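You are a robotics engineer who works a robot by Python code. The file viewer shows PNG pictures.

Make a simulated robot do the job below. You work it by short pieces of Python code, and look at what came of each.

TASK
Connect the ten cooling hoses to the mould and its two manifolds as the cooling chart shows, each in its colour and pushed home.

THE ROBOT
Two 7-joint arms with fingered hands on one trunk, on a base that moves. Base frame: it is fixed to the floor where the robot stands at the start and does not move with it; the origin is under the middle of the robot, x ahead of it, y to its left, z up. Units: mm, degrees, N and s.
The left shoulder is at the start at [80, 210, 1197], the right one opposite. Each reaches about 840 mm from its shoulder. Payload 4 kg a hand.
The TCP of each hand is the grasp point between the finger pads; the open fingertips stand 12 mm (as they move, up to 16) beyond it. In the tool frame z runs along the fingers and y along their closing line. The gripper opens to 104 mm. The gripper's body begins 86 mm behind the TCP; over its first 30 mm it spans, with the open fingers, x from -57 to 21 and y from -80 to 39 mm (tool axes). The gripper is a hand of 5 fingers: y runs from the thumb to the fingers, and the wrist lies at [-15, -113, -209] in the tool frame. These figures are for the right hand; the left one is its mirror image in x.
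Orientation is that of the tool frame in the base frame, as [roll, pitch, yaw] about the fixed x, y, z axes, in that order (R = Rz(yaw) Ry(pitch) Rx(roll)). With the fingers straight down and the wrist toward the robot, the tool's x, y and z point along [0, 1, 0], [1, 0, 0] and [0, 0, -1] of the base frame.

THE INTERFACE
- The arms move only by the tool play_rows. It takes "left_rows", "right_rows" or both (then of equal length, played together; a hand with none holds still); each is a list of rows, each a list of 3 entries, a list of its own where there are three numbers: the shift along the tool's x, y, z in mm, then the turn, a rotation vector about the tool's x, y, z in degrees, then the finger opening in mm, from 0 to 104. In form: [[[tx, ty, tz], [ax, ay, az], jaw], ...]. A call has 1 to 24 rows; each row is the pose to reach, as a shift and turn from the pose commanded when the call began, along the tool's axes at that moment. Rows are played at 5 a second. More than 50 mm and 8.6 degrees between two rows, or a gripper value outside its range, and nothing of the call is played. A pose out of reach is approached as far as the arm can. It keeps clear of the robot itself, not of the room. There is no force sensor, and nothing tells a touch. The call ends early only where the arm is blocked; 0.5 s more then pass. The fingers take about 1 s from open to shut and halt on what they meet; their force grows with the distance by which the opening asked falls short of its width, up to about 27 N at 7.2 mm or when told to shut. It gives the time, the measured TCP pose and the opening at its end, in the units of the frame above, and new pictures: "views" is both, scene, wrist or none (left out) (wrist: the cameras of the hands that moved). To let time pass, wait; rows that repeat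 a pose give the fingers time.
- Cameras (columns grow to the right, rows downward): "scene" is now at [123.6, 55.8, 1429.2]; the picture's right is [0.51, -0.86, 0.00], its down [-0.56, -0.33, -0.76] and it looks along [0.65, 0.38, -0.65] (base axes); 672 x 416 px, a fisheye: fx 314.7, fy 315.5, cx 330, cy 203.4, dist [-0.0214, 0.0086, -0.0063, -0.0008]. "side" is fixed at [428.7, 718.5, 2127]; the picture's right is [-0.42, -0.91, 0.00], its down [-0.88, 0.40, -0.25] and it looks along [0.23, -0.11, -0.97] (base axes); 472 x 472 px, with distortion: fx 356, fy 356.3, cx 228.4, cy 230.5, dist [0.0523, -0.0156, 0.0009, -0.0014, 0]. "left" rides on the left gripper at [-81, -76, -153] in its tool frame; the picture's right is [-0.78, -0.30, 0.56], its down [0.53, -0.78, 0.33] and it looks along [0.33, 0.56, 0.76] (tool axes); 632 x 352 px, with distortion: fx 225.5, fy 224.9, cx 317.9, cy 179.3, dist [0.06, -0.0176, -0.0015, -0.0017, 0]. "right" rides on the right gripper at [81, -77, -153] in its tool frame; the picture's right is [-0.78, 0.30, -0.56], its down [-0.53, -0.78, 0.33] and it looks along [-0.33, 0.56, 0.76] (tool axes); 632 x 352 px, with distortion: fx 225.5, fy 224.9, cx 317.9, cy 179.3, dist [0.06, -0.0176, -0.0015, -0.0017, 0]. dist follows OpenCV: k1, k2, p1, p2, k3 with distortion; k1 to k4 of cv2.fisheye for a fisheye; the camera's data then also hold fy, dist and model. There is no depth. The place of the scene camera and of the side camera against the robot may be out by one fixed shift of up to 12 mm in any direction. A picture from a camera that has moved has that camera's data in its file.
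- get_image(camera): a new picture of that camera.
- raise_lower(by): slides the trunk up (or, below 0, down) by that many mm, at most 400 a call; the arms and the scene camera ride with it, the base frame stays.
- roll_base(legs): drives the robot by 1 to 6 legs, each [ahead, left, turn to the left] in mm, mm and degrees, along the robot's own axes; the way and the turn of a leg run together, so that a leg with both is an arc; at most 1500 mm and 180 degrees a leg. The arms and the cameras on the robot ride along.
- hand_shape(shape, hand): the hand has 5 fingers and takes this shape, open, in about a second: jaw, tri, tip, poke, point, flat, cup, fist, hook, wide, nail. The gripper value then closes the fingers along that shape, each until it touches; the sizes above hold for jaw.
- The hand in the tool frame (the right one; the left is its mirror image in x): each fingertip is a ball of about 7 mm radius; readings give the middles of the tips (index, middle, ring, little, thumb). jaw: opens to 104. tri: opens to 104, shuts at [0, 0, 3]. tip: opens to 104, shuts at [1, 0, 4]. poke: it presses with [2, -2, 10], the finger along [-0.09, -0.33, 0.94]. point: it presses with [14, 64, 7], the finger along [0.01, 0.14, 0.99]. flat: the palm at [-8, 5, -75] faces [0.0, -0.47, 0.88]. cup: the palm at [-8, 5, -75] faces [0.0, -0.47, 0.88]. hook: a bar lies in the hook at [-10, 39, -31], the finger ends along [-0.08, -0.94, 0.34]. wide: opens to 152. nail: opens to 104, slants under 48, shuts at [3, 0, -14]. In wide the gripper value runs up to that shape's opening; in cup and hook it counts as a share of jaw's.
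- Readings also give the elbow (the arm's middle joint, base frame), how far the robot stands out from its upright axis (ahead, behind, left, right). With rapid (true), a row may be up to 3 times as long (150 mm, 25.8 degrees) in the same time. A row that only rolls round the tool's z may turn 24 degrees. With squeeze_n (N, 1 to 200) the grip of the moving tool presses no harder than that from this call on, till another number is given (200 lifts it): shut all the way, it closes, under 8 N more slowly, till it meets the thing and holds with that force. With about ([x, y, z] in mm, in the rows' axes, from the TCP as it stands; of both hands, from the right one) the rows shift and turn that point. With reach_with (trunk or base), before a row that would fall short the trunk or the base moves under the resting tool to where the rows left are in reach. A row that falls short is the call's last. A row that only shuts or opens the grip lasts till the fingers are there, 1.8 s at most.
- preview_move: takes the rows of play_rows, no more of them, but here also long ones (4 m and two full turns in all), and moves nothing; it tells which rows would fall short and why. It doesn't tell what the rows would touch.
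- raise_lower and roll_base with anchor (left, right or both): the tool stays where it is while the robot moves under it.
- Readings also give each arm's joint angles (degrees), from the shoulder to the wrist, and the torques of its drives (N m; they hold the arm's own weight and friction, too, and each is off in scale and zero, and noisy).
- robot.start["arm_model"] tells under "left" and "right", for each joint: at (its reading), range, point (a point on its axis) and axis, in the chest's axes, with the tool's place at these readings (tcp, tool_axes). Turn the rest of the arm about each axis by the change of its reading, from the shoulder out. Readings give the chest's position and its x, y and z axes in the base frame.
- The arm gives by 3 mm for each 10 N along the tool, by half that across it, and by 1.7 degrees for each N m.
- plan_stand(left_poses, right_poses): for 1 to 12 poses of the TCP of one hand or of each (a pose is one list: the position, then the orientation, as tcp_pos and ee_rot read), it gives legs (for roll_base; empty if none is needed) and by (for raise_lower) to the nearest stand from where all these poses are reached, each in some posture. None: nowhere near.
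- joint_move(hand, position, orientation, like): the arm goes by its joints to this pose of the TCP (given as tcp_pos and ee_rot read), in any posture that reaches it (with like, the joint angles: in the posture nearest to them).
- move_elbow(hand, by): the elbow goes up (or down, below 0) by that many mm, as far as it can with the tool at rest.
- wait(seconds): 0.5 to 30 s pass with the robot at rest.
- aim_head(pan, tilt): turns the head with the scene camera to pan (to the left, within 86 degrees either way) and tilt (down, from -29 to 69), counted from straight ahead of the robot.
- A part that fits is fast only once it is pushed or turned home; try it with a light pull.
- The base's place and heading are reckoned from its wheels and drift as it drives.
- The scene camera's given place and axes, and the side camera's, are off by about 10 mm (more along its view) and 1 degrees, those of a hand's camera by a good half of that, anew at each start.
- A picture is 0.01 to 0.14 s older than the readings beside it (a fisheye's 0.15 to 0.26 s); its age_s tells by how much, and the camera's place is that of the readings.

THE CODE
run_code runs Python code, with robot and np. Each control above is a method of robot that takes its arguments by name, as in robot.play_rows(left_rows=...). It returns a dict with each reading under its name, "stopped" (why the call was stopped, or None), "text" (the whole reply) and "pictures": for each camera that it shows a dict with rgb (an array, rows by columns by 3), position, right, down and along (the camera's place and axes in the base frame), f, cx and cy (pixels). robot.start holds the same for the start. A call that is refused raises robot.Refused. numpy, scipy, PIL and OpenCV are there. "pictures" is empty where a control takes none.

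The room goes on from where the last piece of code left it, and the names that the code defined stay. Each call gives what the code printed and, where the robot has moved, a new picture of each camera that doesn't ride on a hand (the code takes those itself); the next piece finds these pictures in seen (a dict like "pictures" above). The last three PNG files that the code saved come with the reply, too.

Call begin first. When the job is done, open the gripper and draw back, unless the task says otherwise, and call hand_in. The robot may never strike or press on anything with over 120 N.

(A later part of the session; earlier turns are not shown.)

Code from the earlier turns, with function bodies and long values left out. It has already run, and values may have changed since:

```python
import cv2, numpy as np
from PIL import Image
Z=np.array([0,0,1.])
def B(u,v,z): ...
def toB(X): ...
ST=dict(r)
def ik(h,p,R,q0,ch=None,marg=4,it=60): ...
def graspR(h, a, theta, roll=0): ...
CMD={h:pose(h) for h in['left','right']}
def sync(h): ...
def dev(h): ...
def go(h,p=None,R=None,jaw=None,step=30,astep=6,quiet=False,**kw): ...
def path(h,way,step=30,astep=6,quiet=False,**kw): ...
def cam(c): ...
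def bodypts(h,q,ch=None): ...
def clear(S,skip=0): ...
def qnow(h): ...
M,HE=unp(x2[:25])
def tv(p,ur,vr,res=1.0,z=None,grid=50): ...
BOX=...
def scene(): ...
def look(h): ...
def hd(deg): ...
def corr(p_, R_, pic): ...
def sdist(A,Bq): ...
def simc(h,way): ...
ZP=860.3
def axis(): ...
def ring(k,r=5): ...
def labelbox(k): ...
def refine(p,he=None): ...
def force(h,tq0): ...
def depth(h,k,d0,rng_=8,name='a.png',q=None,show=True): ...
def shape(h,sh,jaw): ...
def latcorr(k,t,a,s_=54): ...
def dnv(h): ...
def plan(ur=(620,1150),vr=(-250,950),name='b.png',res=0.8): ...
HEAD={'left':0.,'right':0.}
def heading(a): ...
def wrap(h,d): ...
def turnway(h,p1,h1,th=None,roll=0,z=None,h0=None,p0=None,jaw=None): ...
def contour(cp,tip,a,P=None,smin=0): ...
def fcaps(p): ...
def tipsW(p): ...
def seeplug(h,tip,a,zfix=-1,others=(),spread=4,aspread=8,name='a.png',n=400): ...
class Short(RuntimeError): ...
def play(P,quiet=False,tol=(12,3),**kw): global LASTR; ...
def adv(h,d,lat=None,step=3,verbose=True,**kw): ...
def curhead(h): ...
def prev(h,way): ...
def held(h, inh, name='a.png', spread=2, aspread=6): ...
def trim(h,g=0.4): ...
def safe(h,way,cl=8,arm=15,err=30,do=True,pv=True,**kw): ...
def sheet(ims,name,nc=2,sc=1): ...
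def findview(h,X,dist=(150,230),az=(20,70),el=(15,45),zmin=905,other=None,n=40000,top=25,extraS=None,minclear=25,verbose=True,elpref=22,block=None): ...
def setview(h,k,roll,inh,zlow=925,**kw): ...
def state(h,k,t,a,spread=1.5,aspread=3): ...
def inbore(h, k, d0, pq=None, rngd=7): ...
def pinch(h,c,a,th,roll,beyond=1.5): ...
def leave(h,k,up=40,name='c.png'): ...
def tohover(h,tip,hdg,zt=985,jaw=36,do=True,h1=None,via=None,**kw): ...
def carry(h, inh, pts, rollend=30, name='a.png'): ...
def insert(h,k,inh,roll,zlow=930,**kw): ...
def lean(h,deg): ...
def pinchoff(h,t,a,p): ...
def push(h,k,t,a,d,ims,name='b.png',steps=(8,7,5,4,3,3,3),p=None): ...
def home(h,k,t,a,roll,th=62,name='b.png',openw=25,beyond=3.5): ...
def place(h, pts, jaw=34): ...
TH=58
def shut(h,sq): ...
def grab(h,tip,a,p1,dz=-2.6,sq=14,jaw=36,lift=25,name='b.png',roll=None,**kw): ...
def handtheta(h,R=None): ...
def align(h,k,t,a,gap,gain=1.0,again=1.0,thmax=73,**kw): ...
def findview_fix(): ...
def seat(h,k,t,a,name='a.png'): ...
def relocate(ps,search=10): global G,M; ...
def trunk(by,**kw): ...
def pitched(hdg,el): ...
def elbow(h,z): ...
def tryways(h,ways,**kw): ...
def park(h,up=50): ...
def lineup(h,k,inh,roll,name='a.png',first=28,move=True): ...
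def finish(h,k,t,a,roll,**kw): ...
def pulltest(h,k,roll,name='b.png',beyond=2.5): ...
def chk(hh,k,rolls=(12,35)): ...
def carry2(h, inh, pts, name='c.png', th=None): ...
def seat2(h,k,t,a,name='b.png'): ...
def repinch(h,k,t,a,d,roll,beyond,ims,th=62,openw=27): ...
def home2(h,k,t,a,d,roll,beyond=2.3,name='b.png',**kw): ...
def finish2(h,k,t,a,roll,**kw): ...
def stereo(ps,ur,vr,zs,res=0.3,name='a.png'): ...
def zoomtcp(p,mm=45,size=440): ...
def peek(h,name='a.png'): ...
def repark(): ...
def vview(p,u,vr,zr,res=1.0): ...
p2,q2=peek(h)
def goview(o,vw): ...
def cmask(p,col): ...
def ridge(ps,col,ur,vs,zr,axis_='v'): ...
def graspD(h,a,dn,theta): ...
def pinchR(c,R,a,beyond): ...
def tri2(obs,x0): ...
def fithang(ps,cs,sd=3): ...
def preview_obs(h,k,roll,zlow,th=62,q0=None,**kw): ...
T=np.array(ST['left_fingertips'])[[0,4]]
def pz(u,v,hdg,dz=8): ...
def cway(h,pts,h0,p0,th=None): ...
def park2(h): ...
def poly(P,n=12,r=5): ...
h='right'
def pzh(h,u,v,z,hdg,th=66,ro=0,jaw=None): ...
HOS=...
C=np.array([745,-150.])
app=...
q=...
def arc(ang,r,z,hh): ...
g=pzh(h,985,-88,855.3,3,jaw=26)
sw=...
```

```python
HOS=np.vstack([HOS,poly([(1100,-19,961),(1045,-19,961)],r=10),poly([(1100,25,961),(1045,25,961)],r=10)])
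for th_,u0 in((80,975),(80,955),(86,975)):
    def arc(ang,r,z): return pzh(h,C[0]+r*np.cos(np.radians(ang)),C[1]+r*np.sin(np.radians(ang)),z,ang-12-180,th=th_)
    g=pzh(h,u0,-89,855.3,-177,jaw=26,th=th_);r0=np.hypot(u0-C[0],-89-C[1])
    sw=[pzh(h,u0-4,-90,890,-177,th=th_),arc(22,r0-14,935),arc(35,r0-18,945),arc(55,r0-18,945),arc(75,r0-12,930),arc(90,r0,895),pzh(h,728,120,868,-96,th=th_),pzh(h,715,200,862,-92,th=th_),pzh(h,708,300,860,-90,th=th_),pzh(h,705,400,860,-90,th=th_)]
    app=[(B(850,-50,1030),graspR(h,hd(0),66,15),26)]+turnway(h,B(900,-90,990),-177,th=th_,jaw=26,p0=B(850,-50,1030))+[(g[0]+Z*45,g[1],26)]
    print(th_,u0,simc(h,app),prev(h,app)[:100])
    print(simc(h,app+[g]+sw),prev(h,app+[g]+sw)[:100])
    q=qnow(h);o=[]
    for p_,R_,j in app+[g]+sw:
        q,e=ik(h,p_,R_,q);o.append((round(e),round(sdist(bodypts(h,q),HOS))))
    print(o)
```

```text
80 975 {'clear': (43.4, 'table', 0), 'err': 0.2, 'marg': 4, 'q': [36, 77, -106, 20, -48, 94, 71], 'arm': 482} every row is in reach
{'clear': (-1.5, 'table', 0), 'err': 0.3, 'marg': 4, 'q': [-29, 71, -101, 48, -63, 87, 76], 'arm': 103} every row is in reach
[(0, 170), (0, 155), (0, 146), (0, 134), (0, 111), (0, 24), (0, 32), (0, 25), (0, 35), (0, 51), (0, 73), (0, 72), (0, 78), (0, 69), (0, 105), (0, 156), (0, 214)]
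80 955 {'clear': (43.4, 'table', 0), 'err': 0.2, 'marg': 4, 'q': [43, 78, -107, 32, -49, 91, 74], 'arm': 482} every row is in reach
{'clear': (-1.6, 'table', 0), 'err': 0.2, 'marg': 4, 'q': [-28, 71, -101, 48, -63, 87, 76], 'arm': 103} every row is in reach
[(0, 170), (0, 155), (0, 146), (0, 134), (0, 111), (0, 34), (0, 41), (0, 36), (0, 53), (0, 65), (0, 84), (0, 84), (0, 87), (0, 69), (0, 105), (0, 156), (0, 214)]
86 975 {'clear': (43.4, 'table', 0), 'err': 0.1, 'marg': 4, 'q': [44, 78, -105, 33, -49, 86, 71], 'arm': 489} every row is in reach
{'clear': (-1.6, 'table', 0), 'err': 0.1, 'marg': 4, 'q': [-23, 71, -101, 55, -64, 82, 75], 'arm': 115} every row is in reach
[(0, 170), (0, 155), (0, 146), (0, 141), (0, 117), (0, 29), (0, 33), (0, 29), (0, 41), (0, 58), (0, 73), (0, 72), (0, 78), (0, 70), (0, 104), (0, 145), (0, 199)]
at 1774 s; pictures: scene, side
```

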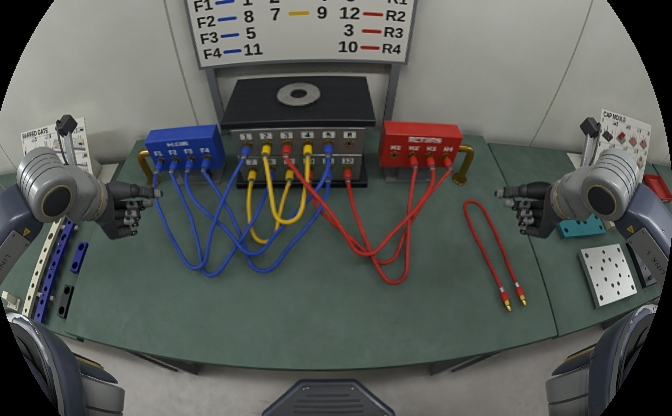

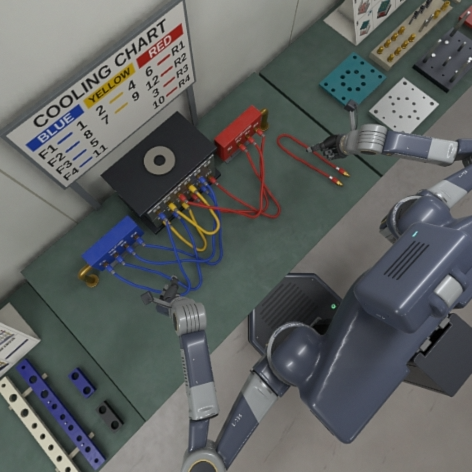

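```python
th_,u0=80,975
g=pzh(h,u0,-89,855.3,-177,jaw=26,th=th_)
app=[(B(850,-50,1030),graspR(h,hd(0),66,15),26)]+turnway(h,B(900,-90,990),-177,th=th_,jaw=26,p0=B(850,-50,1030))+[(g[0]+Z*45,g[1],26)]
print(safe(h,app));HEAD[h]=-177
p1=look(h);print(p1['d'],len(p1['ob']))
sc=scene()
Image.fromarray(cv2.resize(p1['rgb'],None,fx=1.5,fy=1.5)).save('a.png')
Image.fromarray(np.hstack([tv(p1,(850,1100),(-220,20),0.5,z=855.3,grid=25),tv(sc,(850,1100),(-220,20),0.5,z=855.3,grid=25)])).save('b.png')
```

```text
right at [973.9 -84.8 908.3] dev [-1.6  1.7  2. ] [0.1 0.1 0.2] w 27.4 q [  37   78 -114   21  -40   93   69] elb [ 754. -134. 1216.]
{'clear': (43.4, 'table', 0), 'err': 0.2, 'marg': 4, 'q': [36, 77, -106, 20, -48, 94, 71], 'arm': 482}
[-3.4  1.9 -0.5 -0.   0.  -0.1] 12
at 1784 s; pictures: scene, side, a.png, b.png
```

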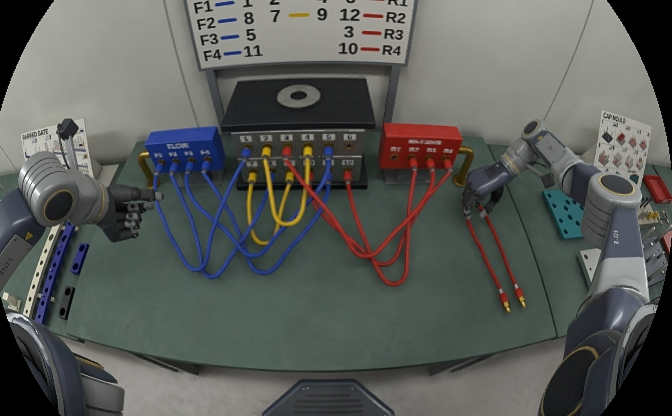

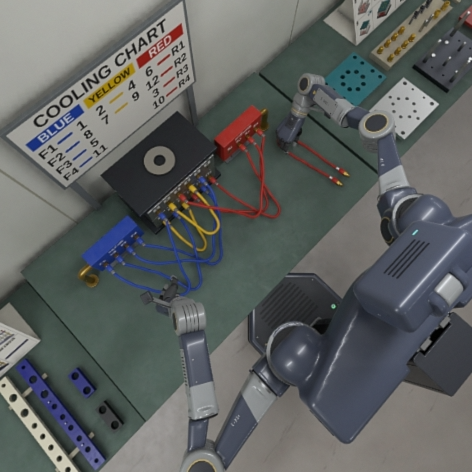

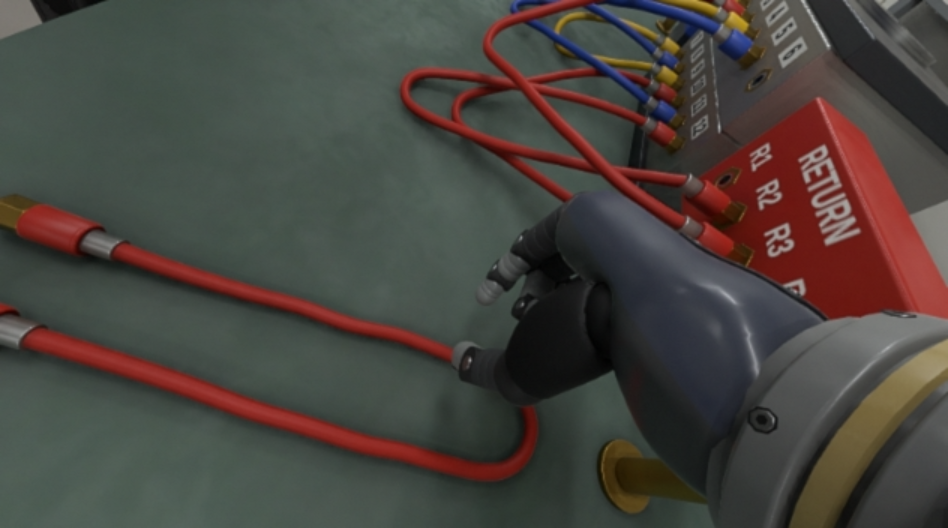

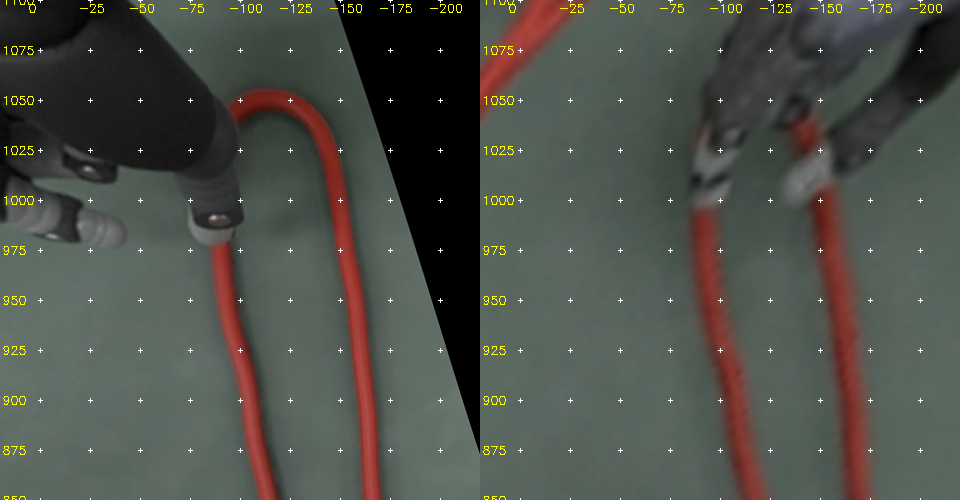

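```python
gp,gR,_=pzh(h,975,-90.5,854.8,-177,th=th_)
gp,gR=corr(gp,gR,p1)
path(h,[(gp+Z*20,gR,24)],quiet=True,step=15);go(h,gp,gR,step=7,quiet=True)
print(dev(h))
shut(h,8);T=np.array(ST[h+'_fingertips'])[[0,4]];print(ST[h+'_gripper_width'],T.tolist(),np.linalg.norm(T[0]-T[1])-14)
go(h,gp+B(-3,0,25),step=10,quiet=True)
T=np.array(ST[h+'_fingertips'])[[0,4]];print(ST[h+'_gripper_width'],T.tolist(),np.linalg.norm(T[0]-T[1])-14)
p2=cam(h);Image.fromarray(cv2.resize(p2['rgb'],None,fx=2,fy=2,interpolation=cv2.INTER_CUBIC)).save('a.png')
```

```text
STOPPED None ['right hand out of reach, approached as far as the arm can: row 3 (row 3: joint 4 at its end (1 is at the shoulder); short by 8.0 mm and 0.0 degrees)']
right at [976.8 -90.7 867.2] dev [-1.3  0.2  5.9] [-0.   0.1  0.1] w 23.1 q [  28   71 -113    2  -40   97   61] elb [ 773.  -96. 1179.]
Traceback (most recent call last):
  File "code277", line 3, in <module>
    path(h,[(gp+Z*20,gR,24)],quiet=True,step=15);go(h,gp,gR,step=7,quiet=True)
                                                 ~~^^^^^^^^^^^^^^^^^^^^^^^^^^^
  File "code9", line 37, in go
    return play({h:mkrows(h,[(p,R,jaw)],step,astep)},quiet,**kw)
  File "code60", line 16, in play
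    raise Short(str(r['stopped'])+str(extra))
Short: None['right hand out of reach, approached as far as the arm can: row 3 (row 3: joint 4 at its end (1 is at the shoulder); short by 8.0 mm and 0.0 degrees)']
at 1786 s; pictures: scene, side
```

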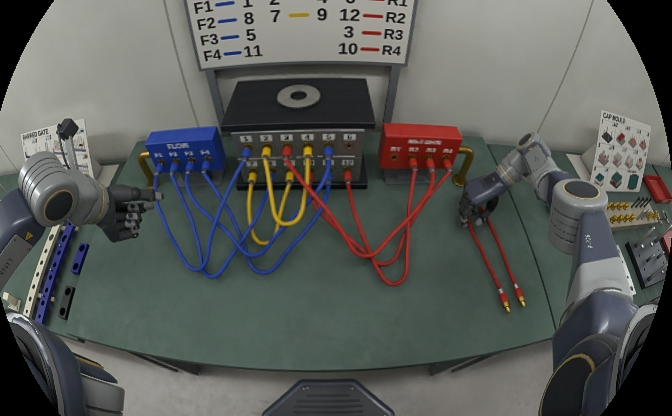

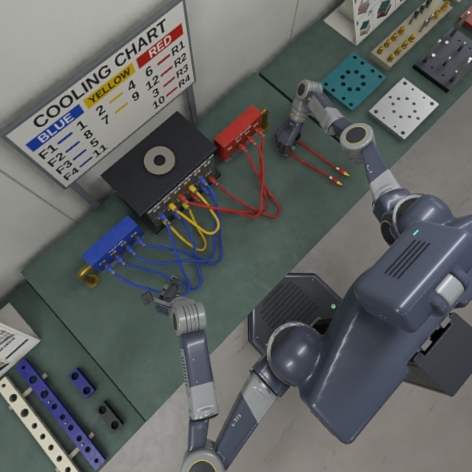

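```python
sync(h);th_=87
gp,gR,_=pzh(h,965,-91.5,854.8,-175,th=th_)
gp,gR=corr(gp,gR,p1)
print(prev(h,[(gp+Z*18,gR,24),(gp,gR,24)]))
path(h,[(gp+Z*18,gR,24)],quiet=True,step=10,astep=3);trim(h);go(h,gp,gR,step=7)
p2=cam(h);Image.fromarray(cv2.resize(p2['rgb'],None,fx=2,fy=2,interpolation=cv2.INTER_CUBIC)).save('a.png')
```

```text
every row is in reach
right at [967.9 -91.5 862.9] dev [0.3 0.4 1.5] [-0.1 -0.3 -0.3] w 23.2 q [  42   75 -114   28  -42   83   62] elb [ 735. -156. 1198.]
at 1788 s; pictures: scene, side, a.png
```

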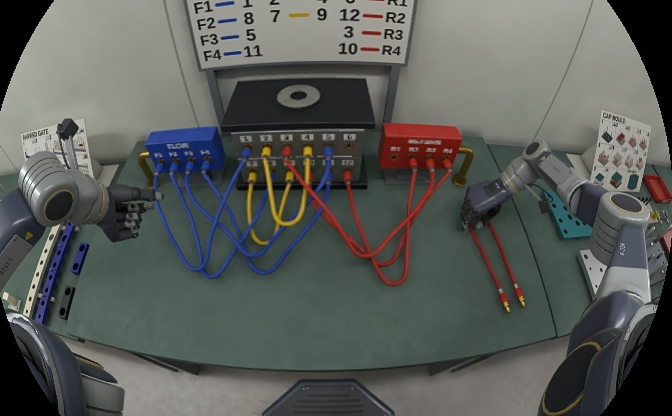

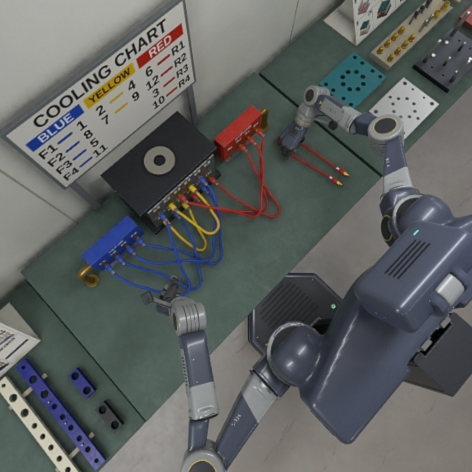

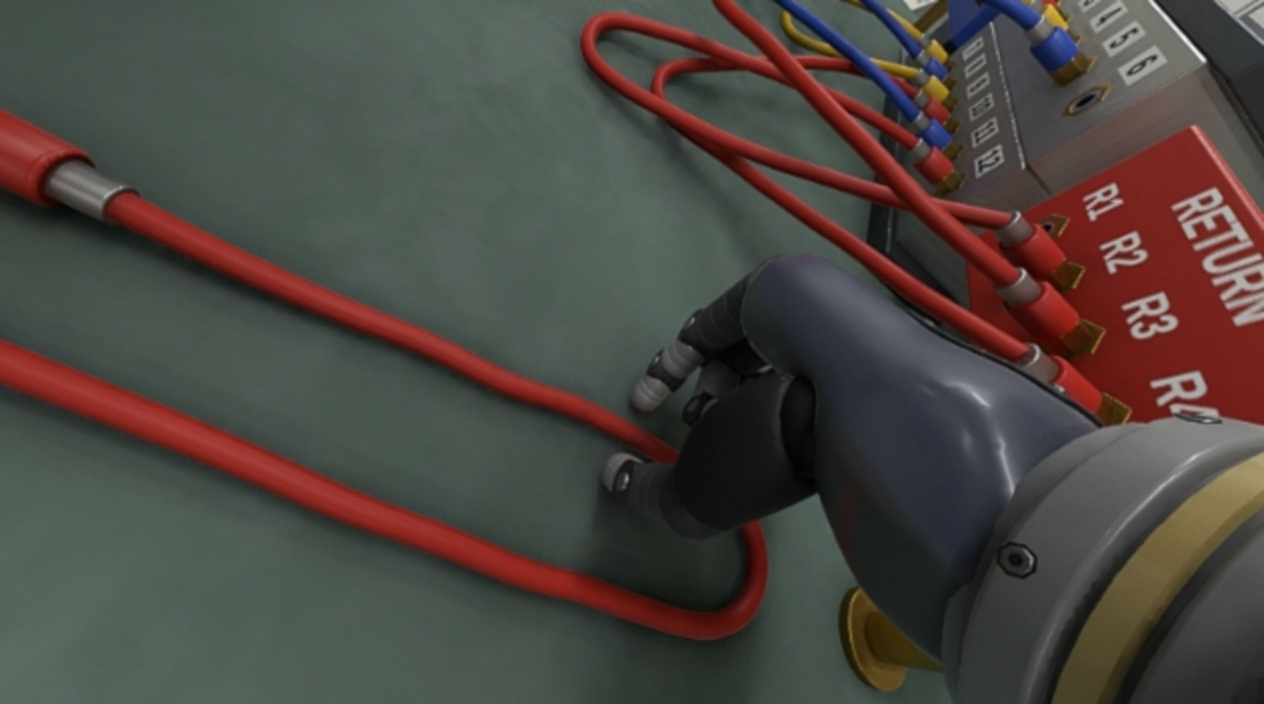

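```python
go(h,CMD[h][0]-Z*1.2,quiet=True);print(dev(h))
shut(h,8);T=np.array(ST[h+'_fingertips'])[[0,4]];print(ST[h+'_gripper_width'],T.tolist(),np.linalg.norm(T[0]-T[1])-14)
go(h,CMD[h][0]+B(-3,0,28),step=10,quiet=True)
T=np.array(ST[h+'_fingertips'])[[0,4]];print(ST[h+'_gripper_width'],T.tolist(),np.linalg.norm(T[0]-T[1])-14)
p2=cam(h);Image.fromarray(cv2.resize(p2['rgb'],None,fx=2,fy=2,interpolation=cv2.INTER_CUBIC)).save('a.png')
```

```text
(array([0.3, 0.4, 2.6]), array([ 0. , -0.2, -0.3]))
0.0 [[0.8, 5.5, 6.2], [0.6, -11.0, 4.3]] 2.6102378068467154
0.0 [[0.8, 5.5, 6.2], [0.6, -11.0, 4.3]] 2.6102378068467154
at 1792 s; pictures: scene, side, a.png
```

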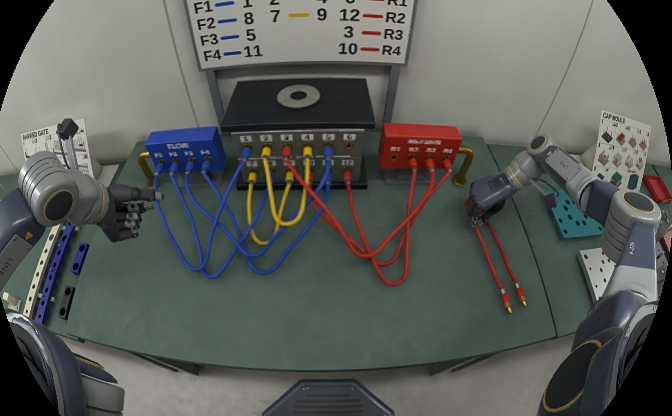

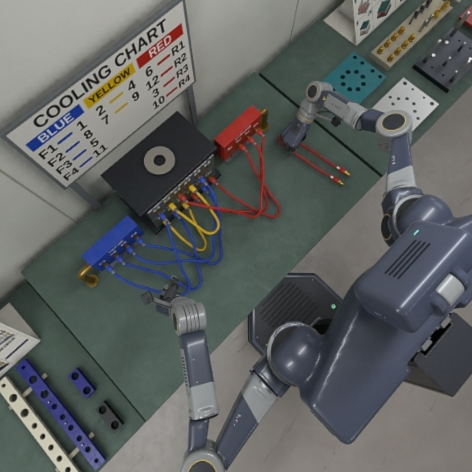

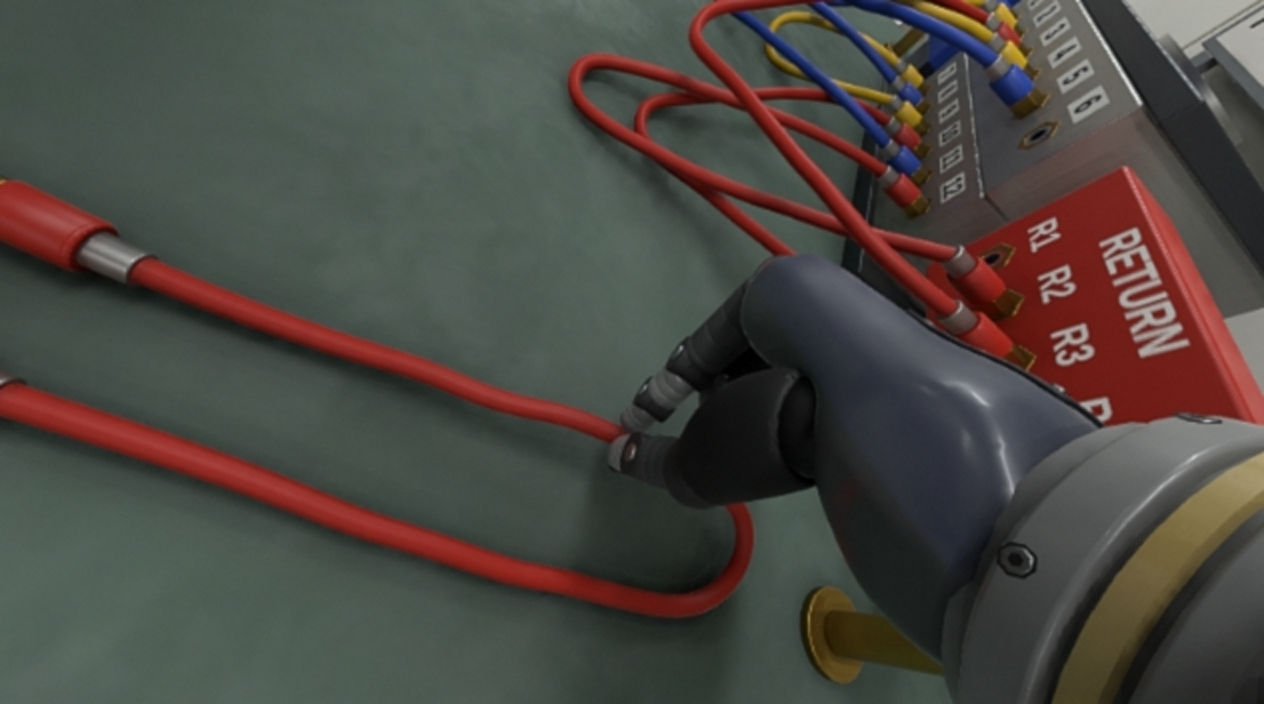

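```python
r0=228
def arc(ang,r,z): return pzh(h,C[0]+r*np.cos(np.radians(ang)),C[1]+r*np.sin(np.radians(ang)),z,ang-12-180,th=th_)
sw=[arc(20,r0-10,925),arc(35,r0-16,940),arc(55,r0-16,940),arc(75,r0-8,925),arc(88,r0+8,895),pzh(h,738,120,872,-98,th=th_)]
c=simc(h,sw);print(c,prev(h,sw));assert c['err']<2 and c['arm']>40
path(h,sw,step=20,astep=5);HEAD[h]=-98
p2=cam(h);Image.fromarray(p2['rgb']).save('a.png');sc=plan(ur=(600,1150),vr=(-350,700))
```

```text
{'clear': (15.1, 'table', 1), 'err': 0.0, 'marg': 24, 'q': [31, 82, -123, 94, -65, 75, 62], 'arm': 380} every row is in reach
right at [736.3 121.6 878.1] dev [0.7 1.1 0. ] [ 0.3 -0.1 -0.2] w 0.0 q [  31   83 -124   94  -64   74   62] elb [ 776. -114. 1244.]
at 1799 s; pictures: scene, side, a.png, b.png
```

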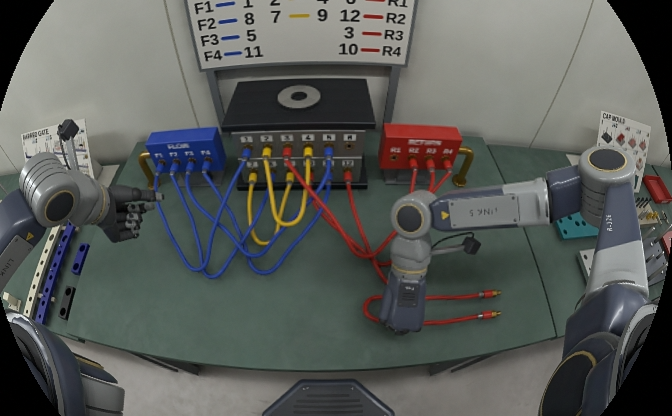

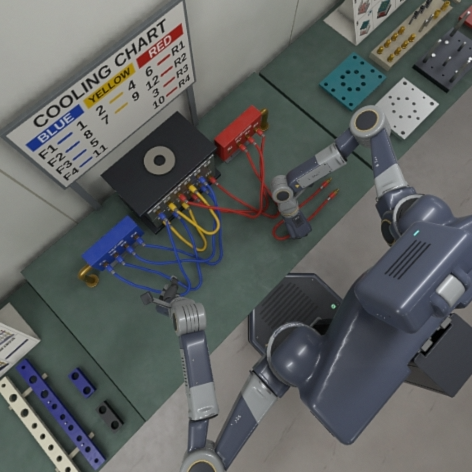

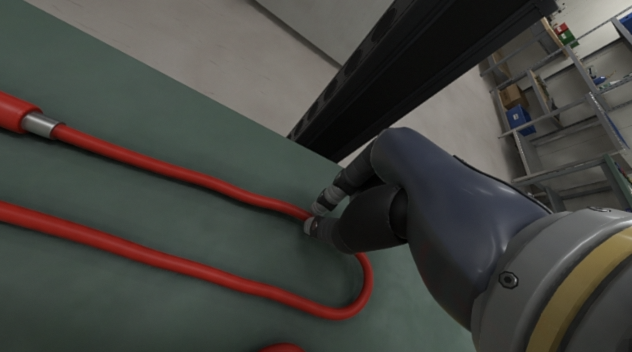

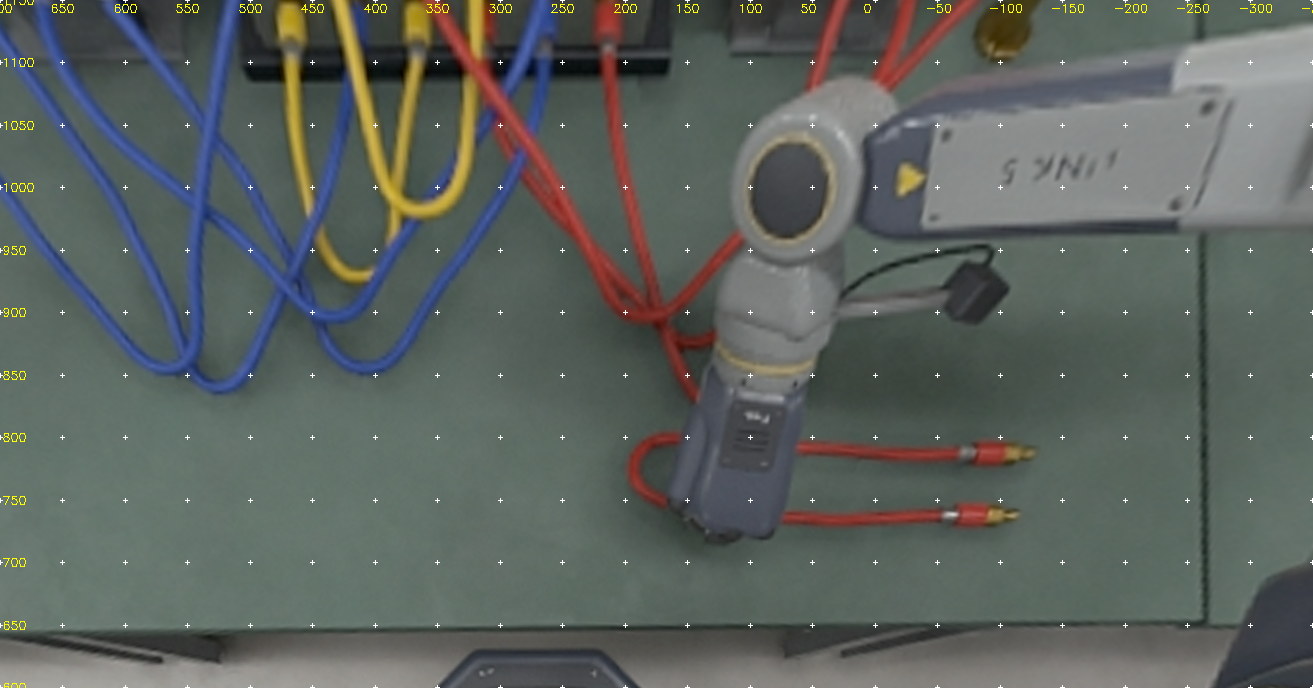

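```python
sw=[pzh(h,722,200,864,-96,th=th_),pzh(h,714,300,861,-92,th=th_),pzh(h,712,430,859,-90,th=th_),pzh(h,712,440,856.5,-90,th=th_)]
c=simc(h,sw);print(c,prev(h,sw));assert c['err']<2 and c['arm']>40
path(h,sw,step=22,astep=5);HEAD[h]=-90
go(h,jaw=24,quiet=True);go(h,CMD[h][0]+Z*60,step=15,quiet=True)
safe(h,[(B(740,100,1000),graspR(h,hd(-70),TH,0),32)]);HEAD[h]=-70
sc=plan(ur=(600,1150),vr=(-350,700))
```

```text
{'clear': (-0.4, 'table', 1), 'err': 0.1, 'marg': 25, 'q': [-33, 72, -105, 41, -56, 82, 68], 'arm': 84} every row is in reach
right at [710.  441.3 864.2] dev [0.5 1.1 1.6] [ 0.1  0.2 -0. ] w 0.0 q [ -32   73 -105   42  -55   81   68] elb [ 781.  190. 1189.]
right at [741.3 101.6 998.5] dev [ 1.3  1.6 -1.5] [ 0.3 -0.1  0. ] w 28.8 q [   8   98 -120  100  -62  100   75] elb [ 818.   -3. 1324.]
at 1808 s; pictures: scene, side, b.png
```

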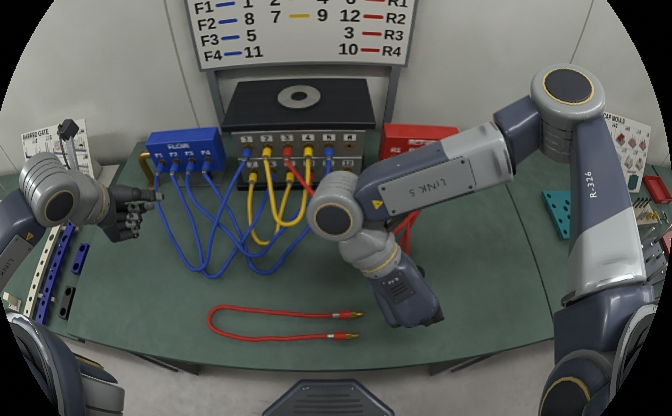

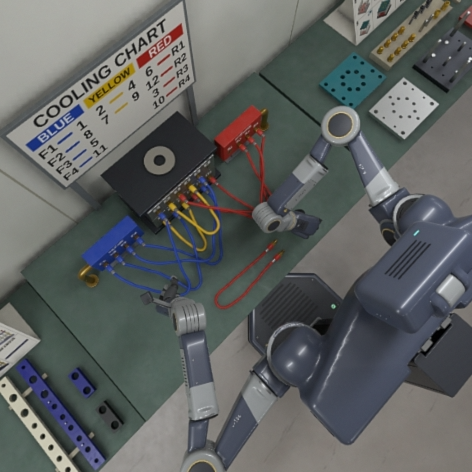

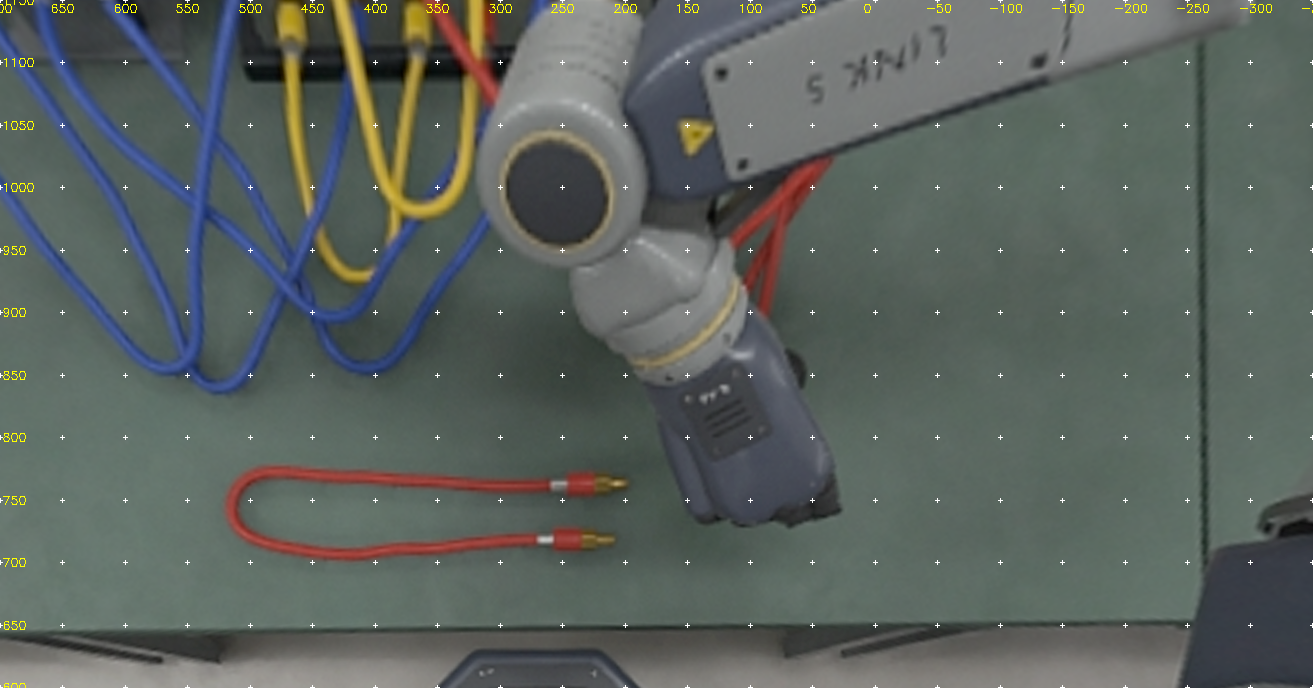

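```python
h='right';k='6';roll=30
chk(h,k,(12,30))
tohover(h,B(763,198,ZP),-90,zt=975,jaw=32); tip,a,p1=seeplug(h,B(763,198,ZP),hd(-90))
q0,e=ik(h,*pinch(h,M[k]-axis()*115,axis(),58,roll),np.array([10,91,-102,80,-118,69,-7.]))
vw=preview_obs(h,k,roll,zlow=1015,n=100000,q0=q0,el=(12,32),dist=(150,320))
pts=[(790,240,905,-78,5),(830,240,965,-45,15),(900,230,1010,-12,25),(992,221,1015,0,roll)]
w=cway(h,pts,-90,CMD[h][0]);print(simc(h,w),prev(h,w))
```

```text
right 6 12 ins [  -2.   99. -123.   75. -107.   81.    6.] 0.0 24 (59.4, 'mould', 0)
right 6 12 home [  -2.   97. -120.   62. -102.   81.  -10.] 0.0 27 (28.0, 'mtop', 3)
right 6 30 ins [  11.   99. -117.   83. -109.   68.   10.] 0.0 25 (57.5, 'mtop', 1)
right 6 30 home [  11.   96. -113.   72. -102.   68.   -8.] 0.0 28 (26.3, 'mtop', 3)
right at [785.6 242.3 906.2] dev [ 0.6 -2.2 -1.8] [-0.1 -0.   0.1] w 28.8 q [ -16   80 -119   52  -56  102   75] elb [ 817.  117. 1229.]
plug tip [767.7 199.3 860.3] heading -88.8 pitch 0.0 score 51.1 marks 0 [ 0.5 -0.7 -0.7 -0.  -0.   0. ]
view: tcp [1005.  304. 1062.] cam [ 996.  479. 1134.] d 306 el 27 q [ 52.  61. -87.  96. -96.  42. -28.] 16343 392
{'clear': (41.0, 'table', 0), 'err': 0.0, 'marg': 14, 'q': [10, 108, -122, 91, -100, 65, 13], 'arm': 154} every row is in reach
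at 1810 s; pictures: scene, side, a.png
```

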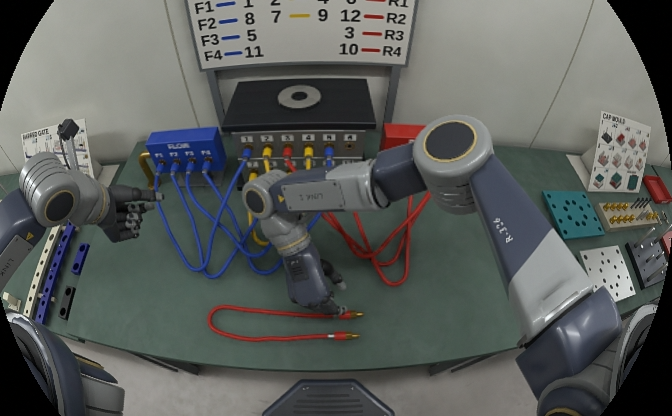

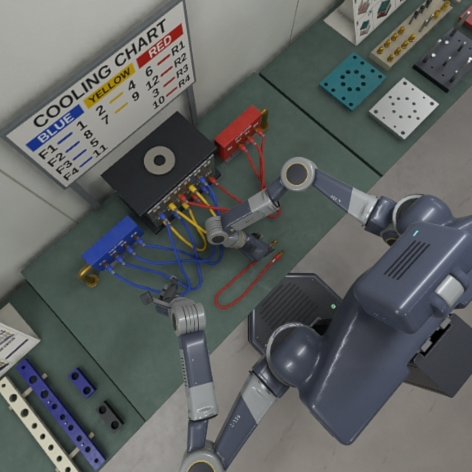

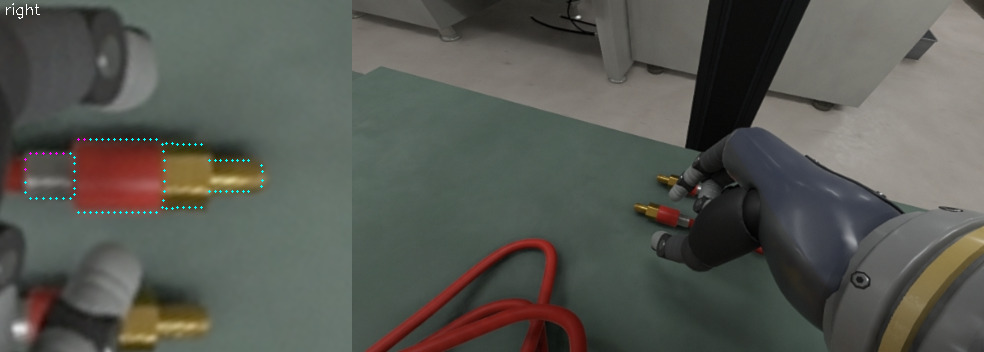

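```python
vwb=preview_obs(h,k,roll,zlow=1015,n=100000,q0=q0,el=(12,32),dist=(150,270))
if vwb is not None: vw=vwb
INH=grab(h,tip,a,p1,dz=-2.8,jaw=29)
INH=carry2(h,INH,[(795,238,905,-78,5),(835,236,960,-45,15),(895,230,1000,-15,25)])
```

```text
view: tcp [ 921.  289. 1062.] cam [1001.  456. 1097.] d 269 el 22 q [ 48.  67. -85.  86. -61.  71. -36.] 12699 5
width 11.1 11.1 dev [1.1 0.9 1.6] [[1.0, 13.0, 3.9], [0.0, -14.3, 2.7]]
held c [ 3.6 -1.7  7. ] theta 59.3 yaw -2.0 sc 41 w 11.1
right at [ 895.3  232.  1001.2] dev [0.3 2.  1.2] [-0.1 -0.2 -0.2] w 10.9 q [  -2  108 -122  100  -95   81   42] elb [ 810.   46. 1373.]
held c [ 3.6 -1.2  6.4] theta 73.2 yaw -4.4 sc 37 w 10.9
at 1819 s; pictures: scene, side, b.png, c.png
```

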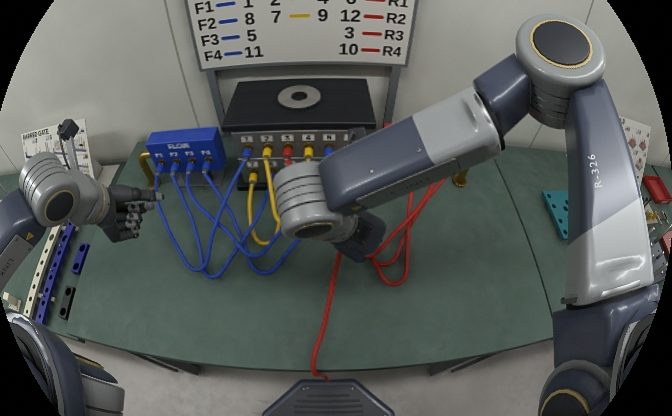

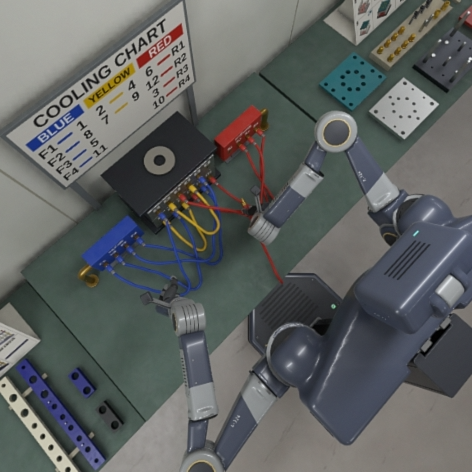

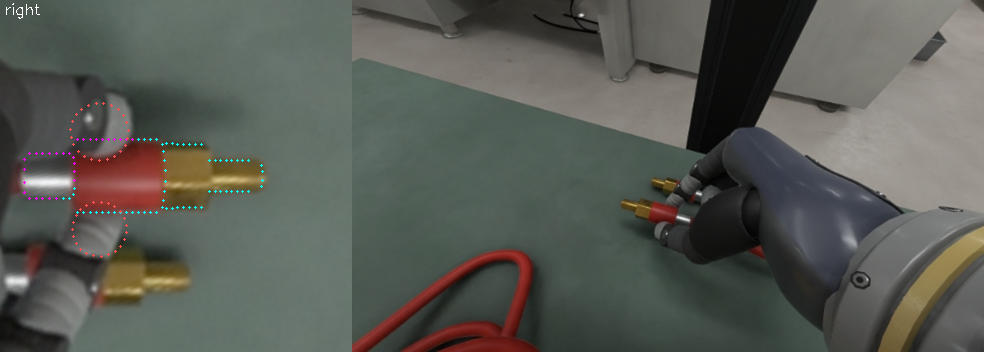

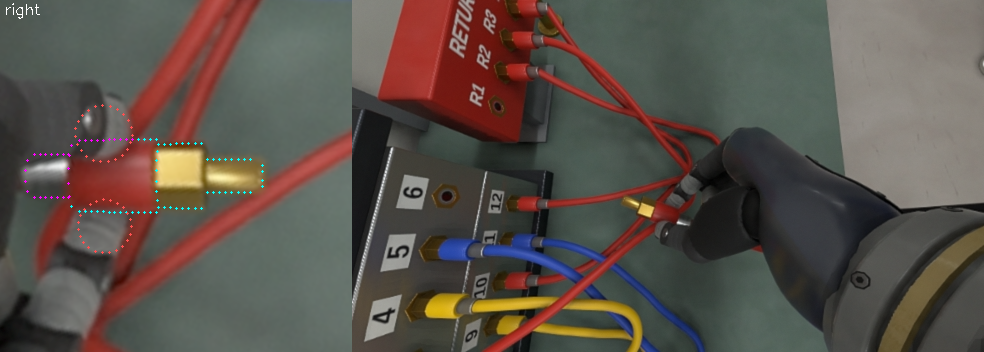

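```python
def gw(u,v,z,hh,th,ro): return (B(u,v,z),graspR(h,hd(hh),th,ro),None)
w=[gw(918,140,985,-24,50,18),gw(950,10,965,-34,50,12),gw(990,-105,925,-38,53,8),gw(1020,-175,885,-38,58,4)]
c=simc(h,w);tx=prev(h,w);print(c,tx)
q=qnow(h);o=[]
for p_,R_,j in w:
    q,e=ik(h,p_,R_,q);o.append((round(e),round(sdist(bodypts(h,q),HOS))))
print(o)
if 'every row' in tx and c['clear'][0]>8 and min(x[1] for x in o)>0:
    path(h,w,step=22,astep=5);HEAD[h]=-38
    INH=held(h,INH,'a.png',spread=2,aspread=14)
    sc=plan(ur=(560,1150),vr=(-350,700))
```

```text
{'clear': (21.3, 'table', 0), 'err': 0.0, 'marg': 4, 'q': [27, 88, -143, 57, -101, 70, 2], 'arm': 254} every row is in reach
[(0, 56), (0, 32), (0, 49), (0, 43)]
right at [1018.8 -175.6  886.3] dev [-1.2 -0.6  1.3] [-0.  -0.1  0. ] w 10.1 q [  35   82 -126   59 -118   79   -1] elb [ 764. -132. 1238.]
held c [ 3.4 -2.9  5.4] theta 64.2 yaw -3.2 sc 42 w 10.1
at 1831 s; pictures: scene, side, a.png, b.png
```

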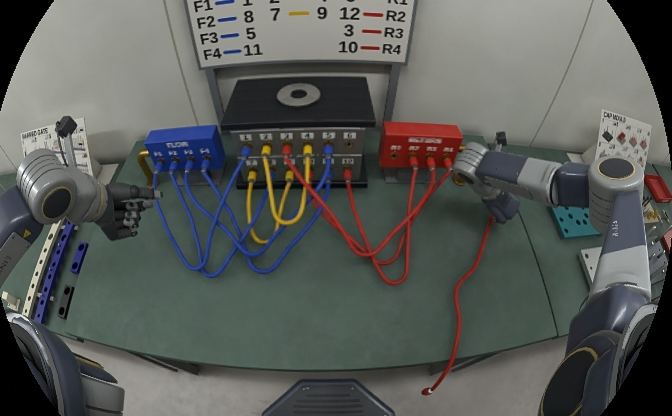

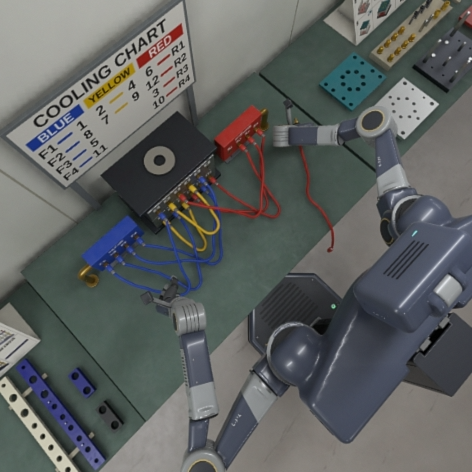

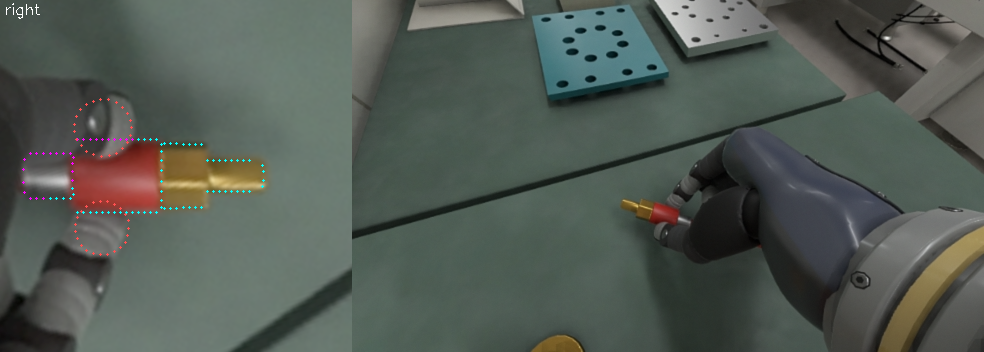

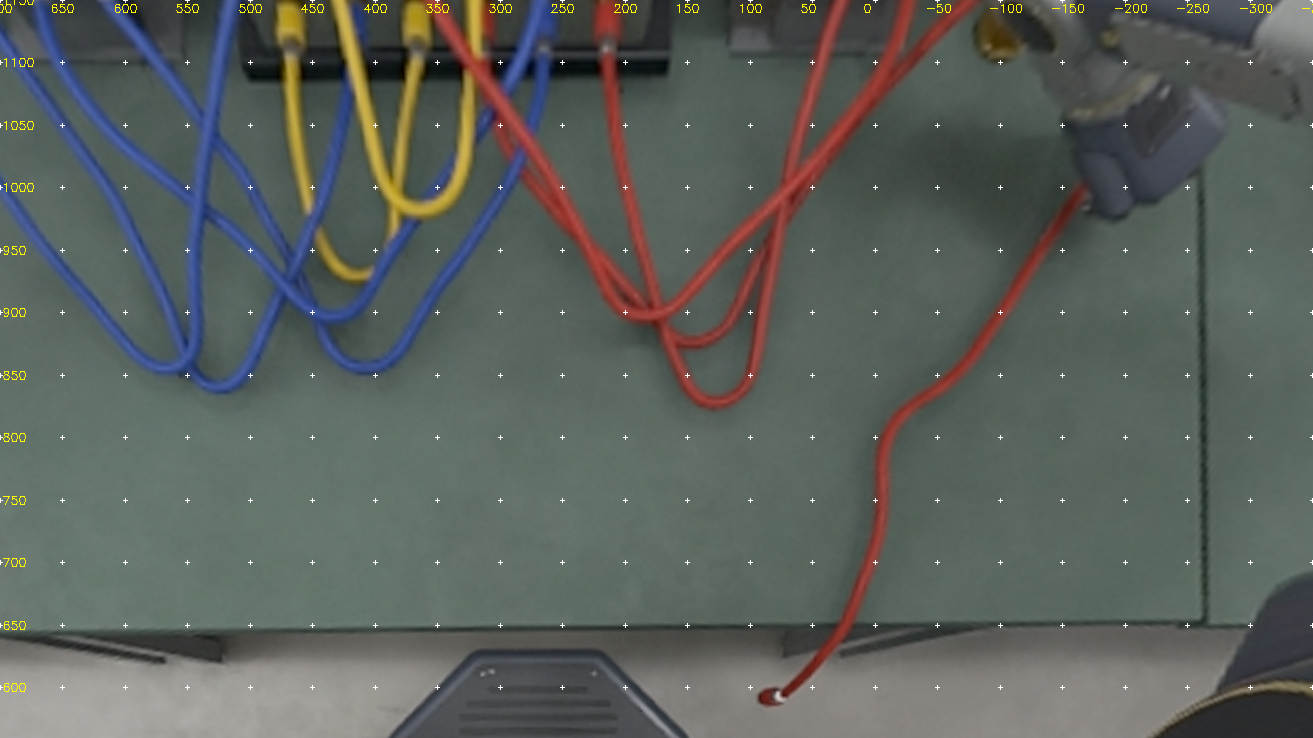

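```python
best=None
for (u,v,hh,ro) in [(1170,-205,-12,25),(1155,-205,-12,25),(1140,-205,-14,25),(1125,-205,-14,25),(1110,-205,-16,22)]:
    w=[gw(1060,-198,885,-24,58,15),gw(u,v,882,hh,58,ro),gw(u,v,870,hh,58,ro)]
    c=simc(h,w);tx=prev(h,w);q=qnow(h)
    for p_,R_,j in w: q,e=ik(h,p_,R_,q)
    S=bodypts(h,q);b=np.array(BOX['red'],float);SB=toB(S[:,:3]);dr=(np.linalg.norm(np.maximum(np.maximum(b[:,0]-SB,SB-b[:,1]),0),axis=1)-S[:,3]).min()
    print(u,c,round(dr),tx[:60])
    if best is None and 'every row' in tx and c['err']<1 and dr>8 and c['q'][3]>12: best=(w,hh)
if best:
    path(h,best[0],step=18,astep=4);HEAD[h]=best[1]
    INH=held(h,INH,'a.png',spread=2,aspread=14)
    sc=plan(ur=(560,1250),vr=(-400,600))
```

```text
1170 {'clear': (0.6, 'table', 0), 'err': 0.3, 'marg': 4, 'q': [24, 72, -105, 6, -95, 44, -69], 'arm': 598} 7 every row is in reach
1155 {'clear': (0.5, 'table', 0), 'err': 0.2, 'marg': 18, 'q': [31, 74, -110, 20, -99, 45, -59], 'arm': 598} 17 every row is in reach
1140 {'clear': (0.5, 'table', 0), 'err': 0.3, 'marg': 22, 'q': [36, 75, -113, 29, -103, 45, -51], 'arm': 598} 23 every row is in reach
1125 {'clear': (0.5, 'table', 0), 'err': 0.3, 'marg': 22, 'q': [40, 77, -115, 36, -106, 45, -46], 'arm': 598} 34 every row is in reach
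1110 {'clear': (1.3, 'table', 0), 'err': 0.3, 'marg': 22, 'q': [41, 78, -119, 42, -111, 47, -36], 'arm': 598} 38 every row is in reach
right at [1154.5 -206.3  870.7] dev [-0.5 -1.3  0.7] [ 0.  -0.1  0. ] w 9.9 q [  33   74 -110   22 -100   44  -58] elb [ 764. -120. 1190.]
held c [ 4.  -3.1  5.3] theta 66.4 yaw -1.0 sc 41 w 9.9
at 1835 s; pictures: scene, side, a.png, b.png
```

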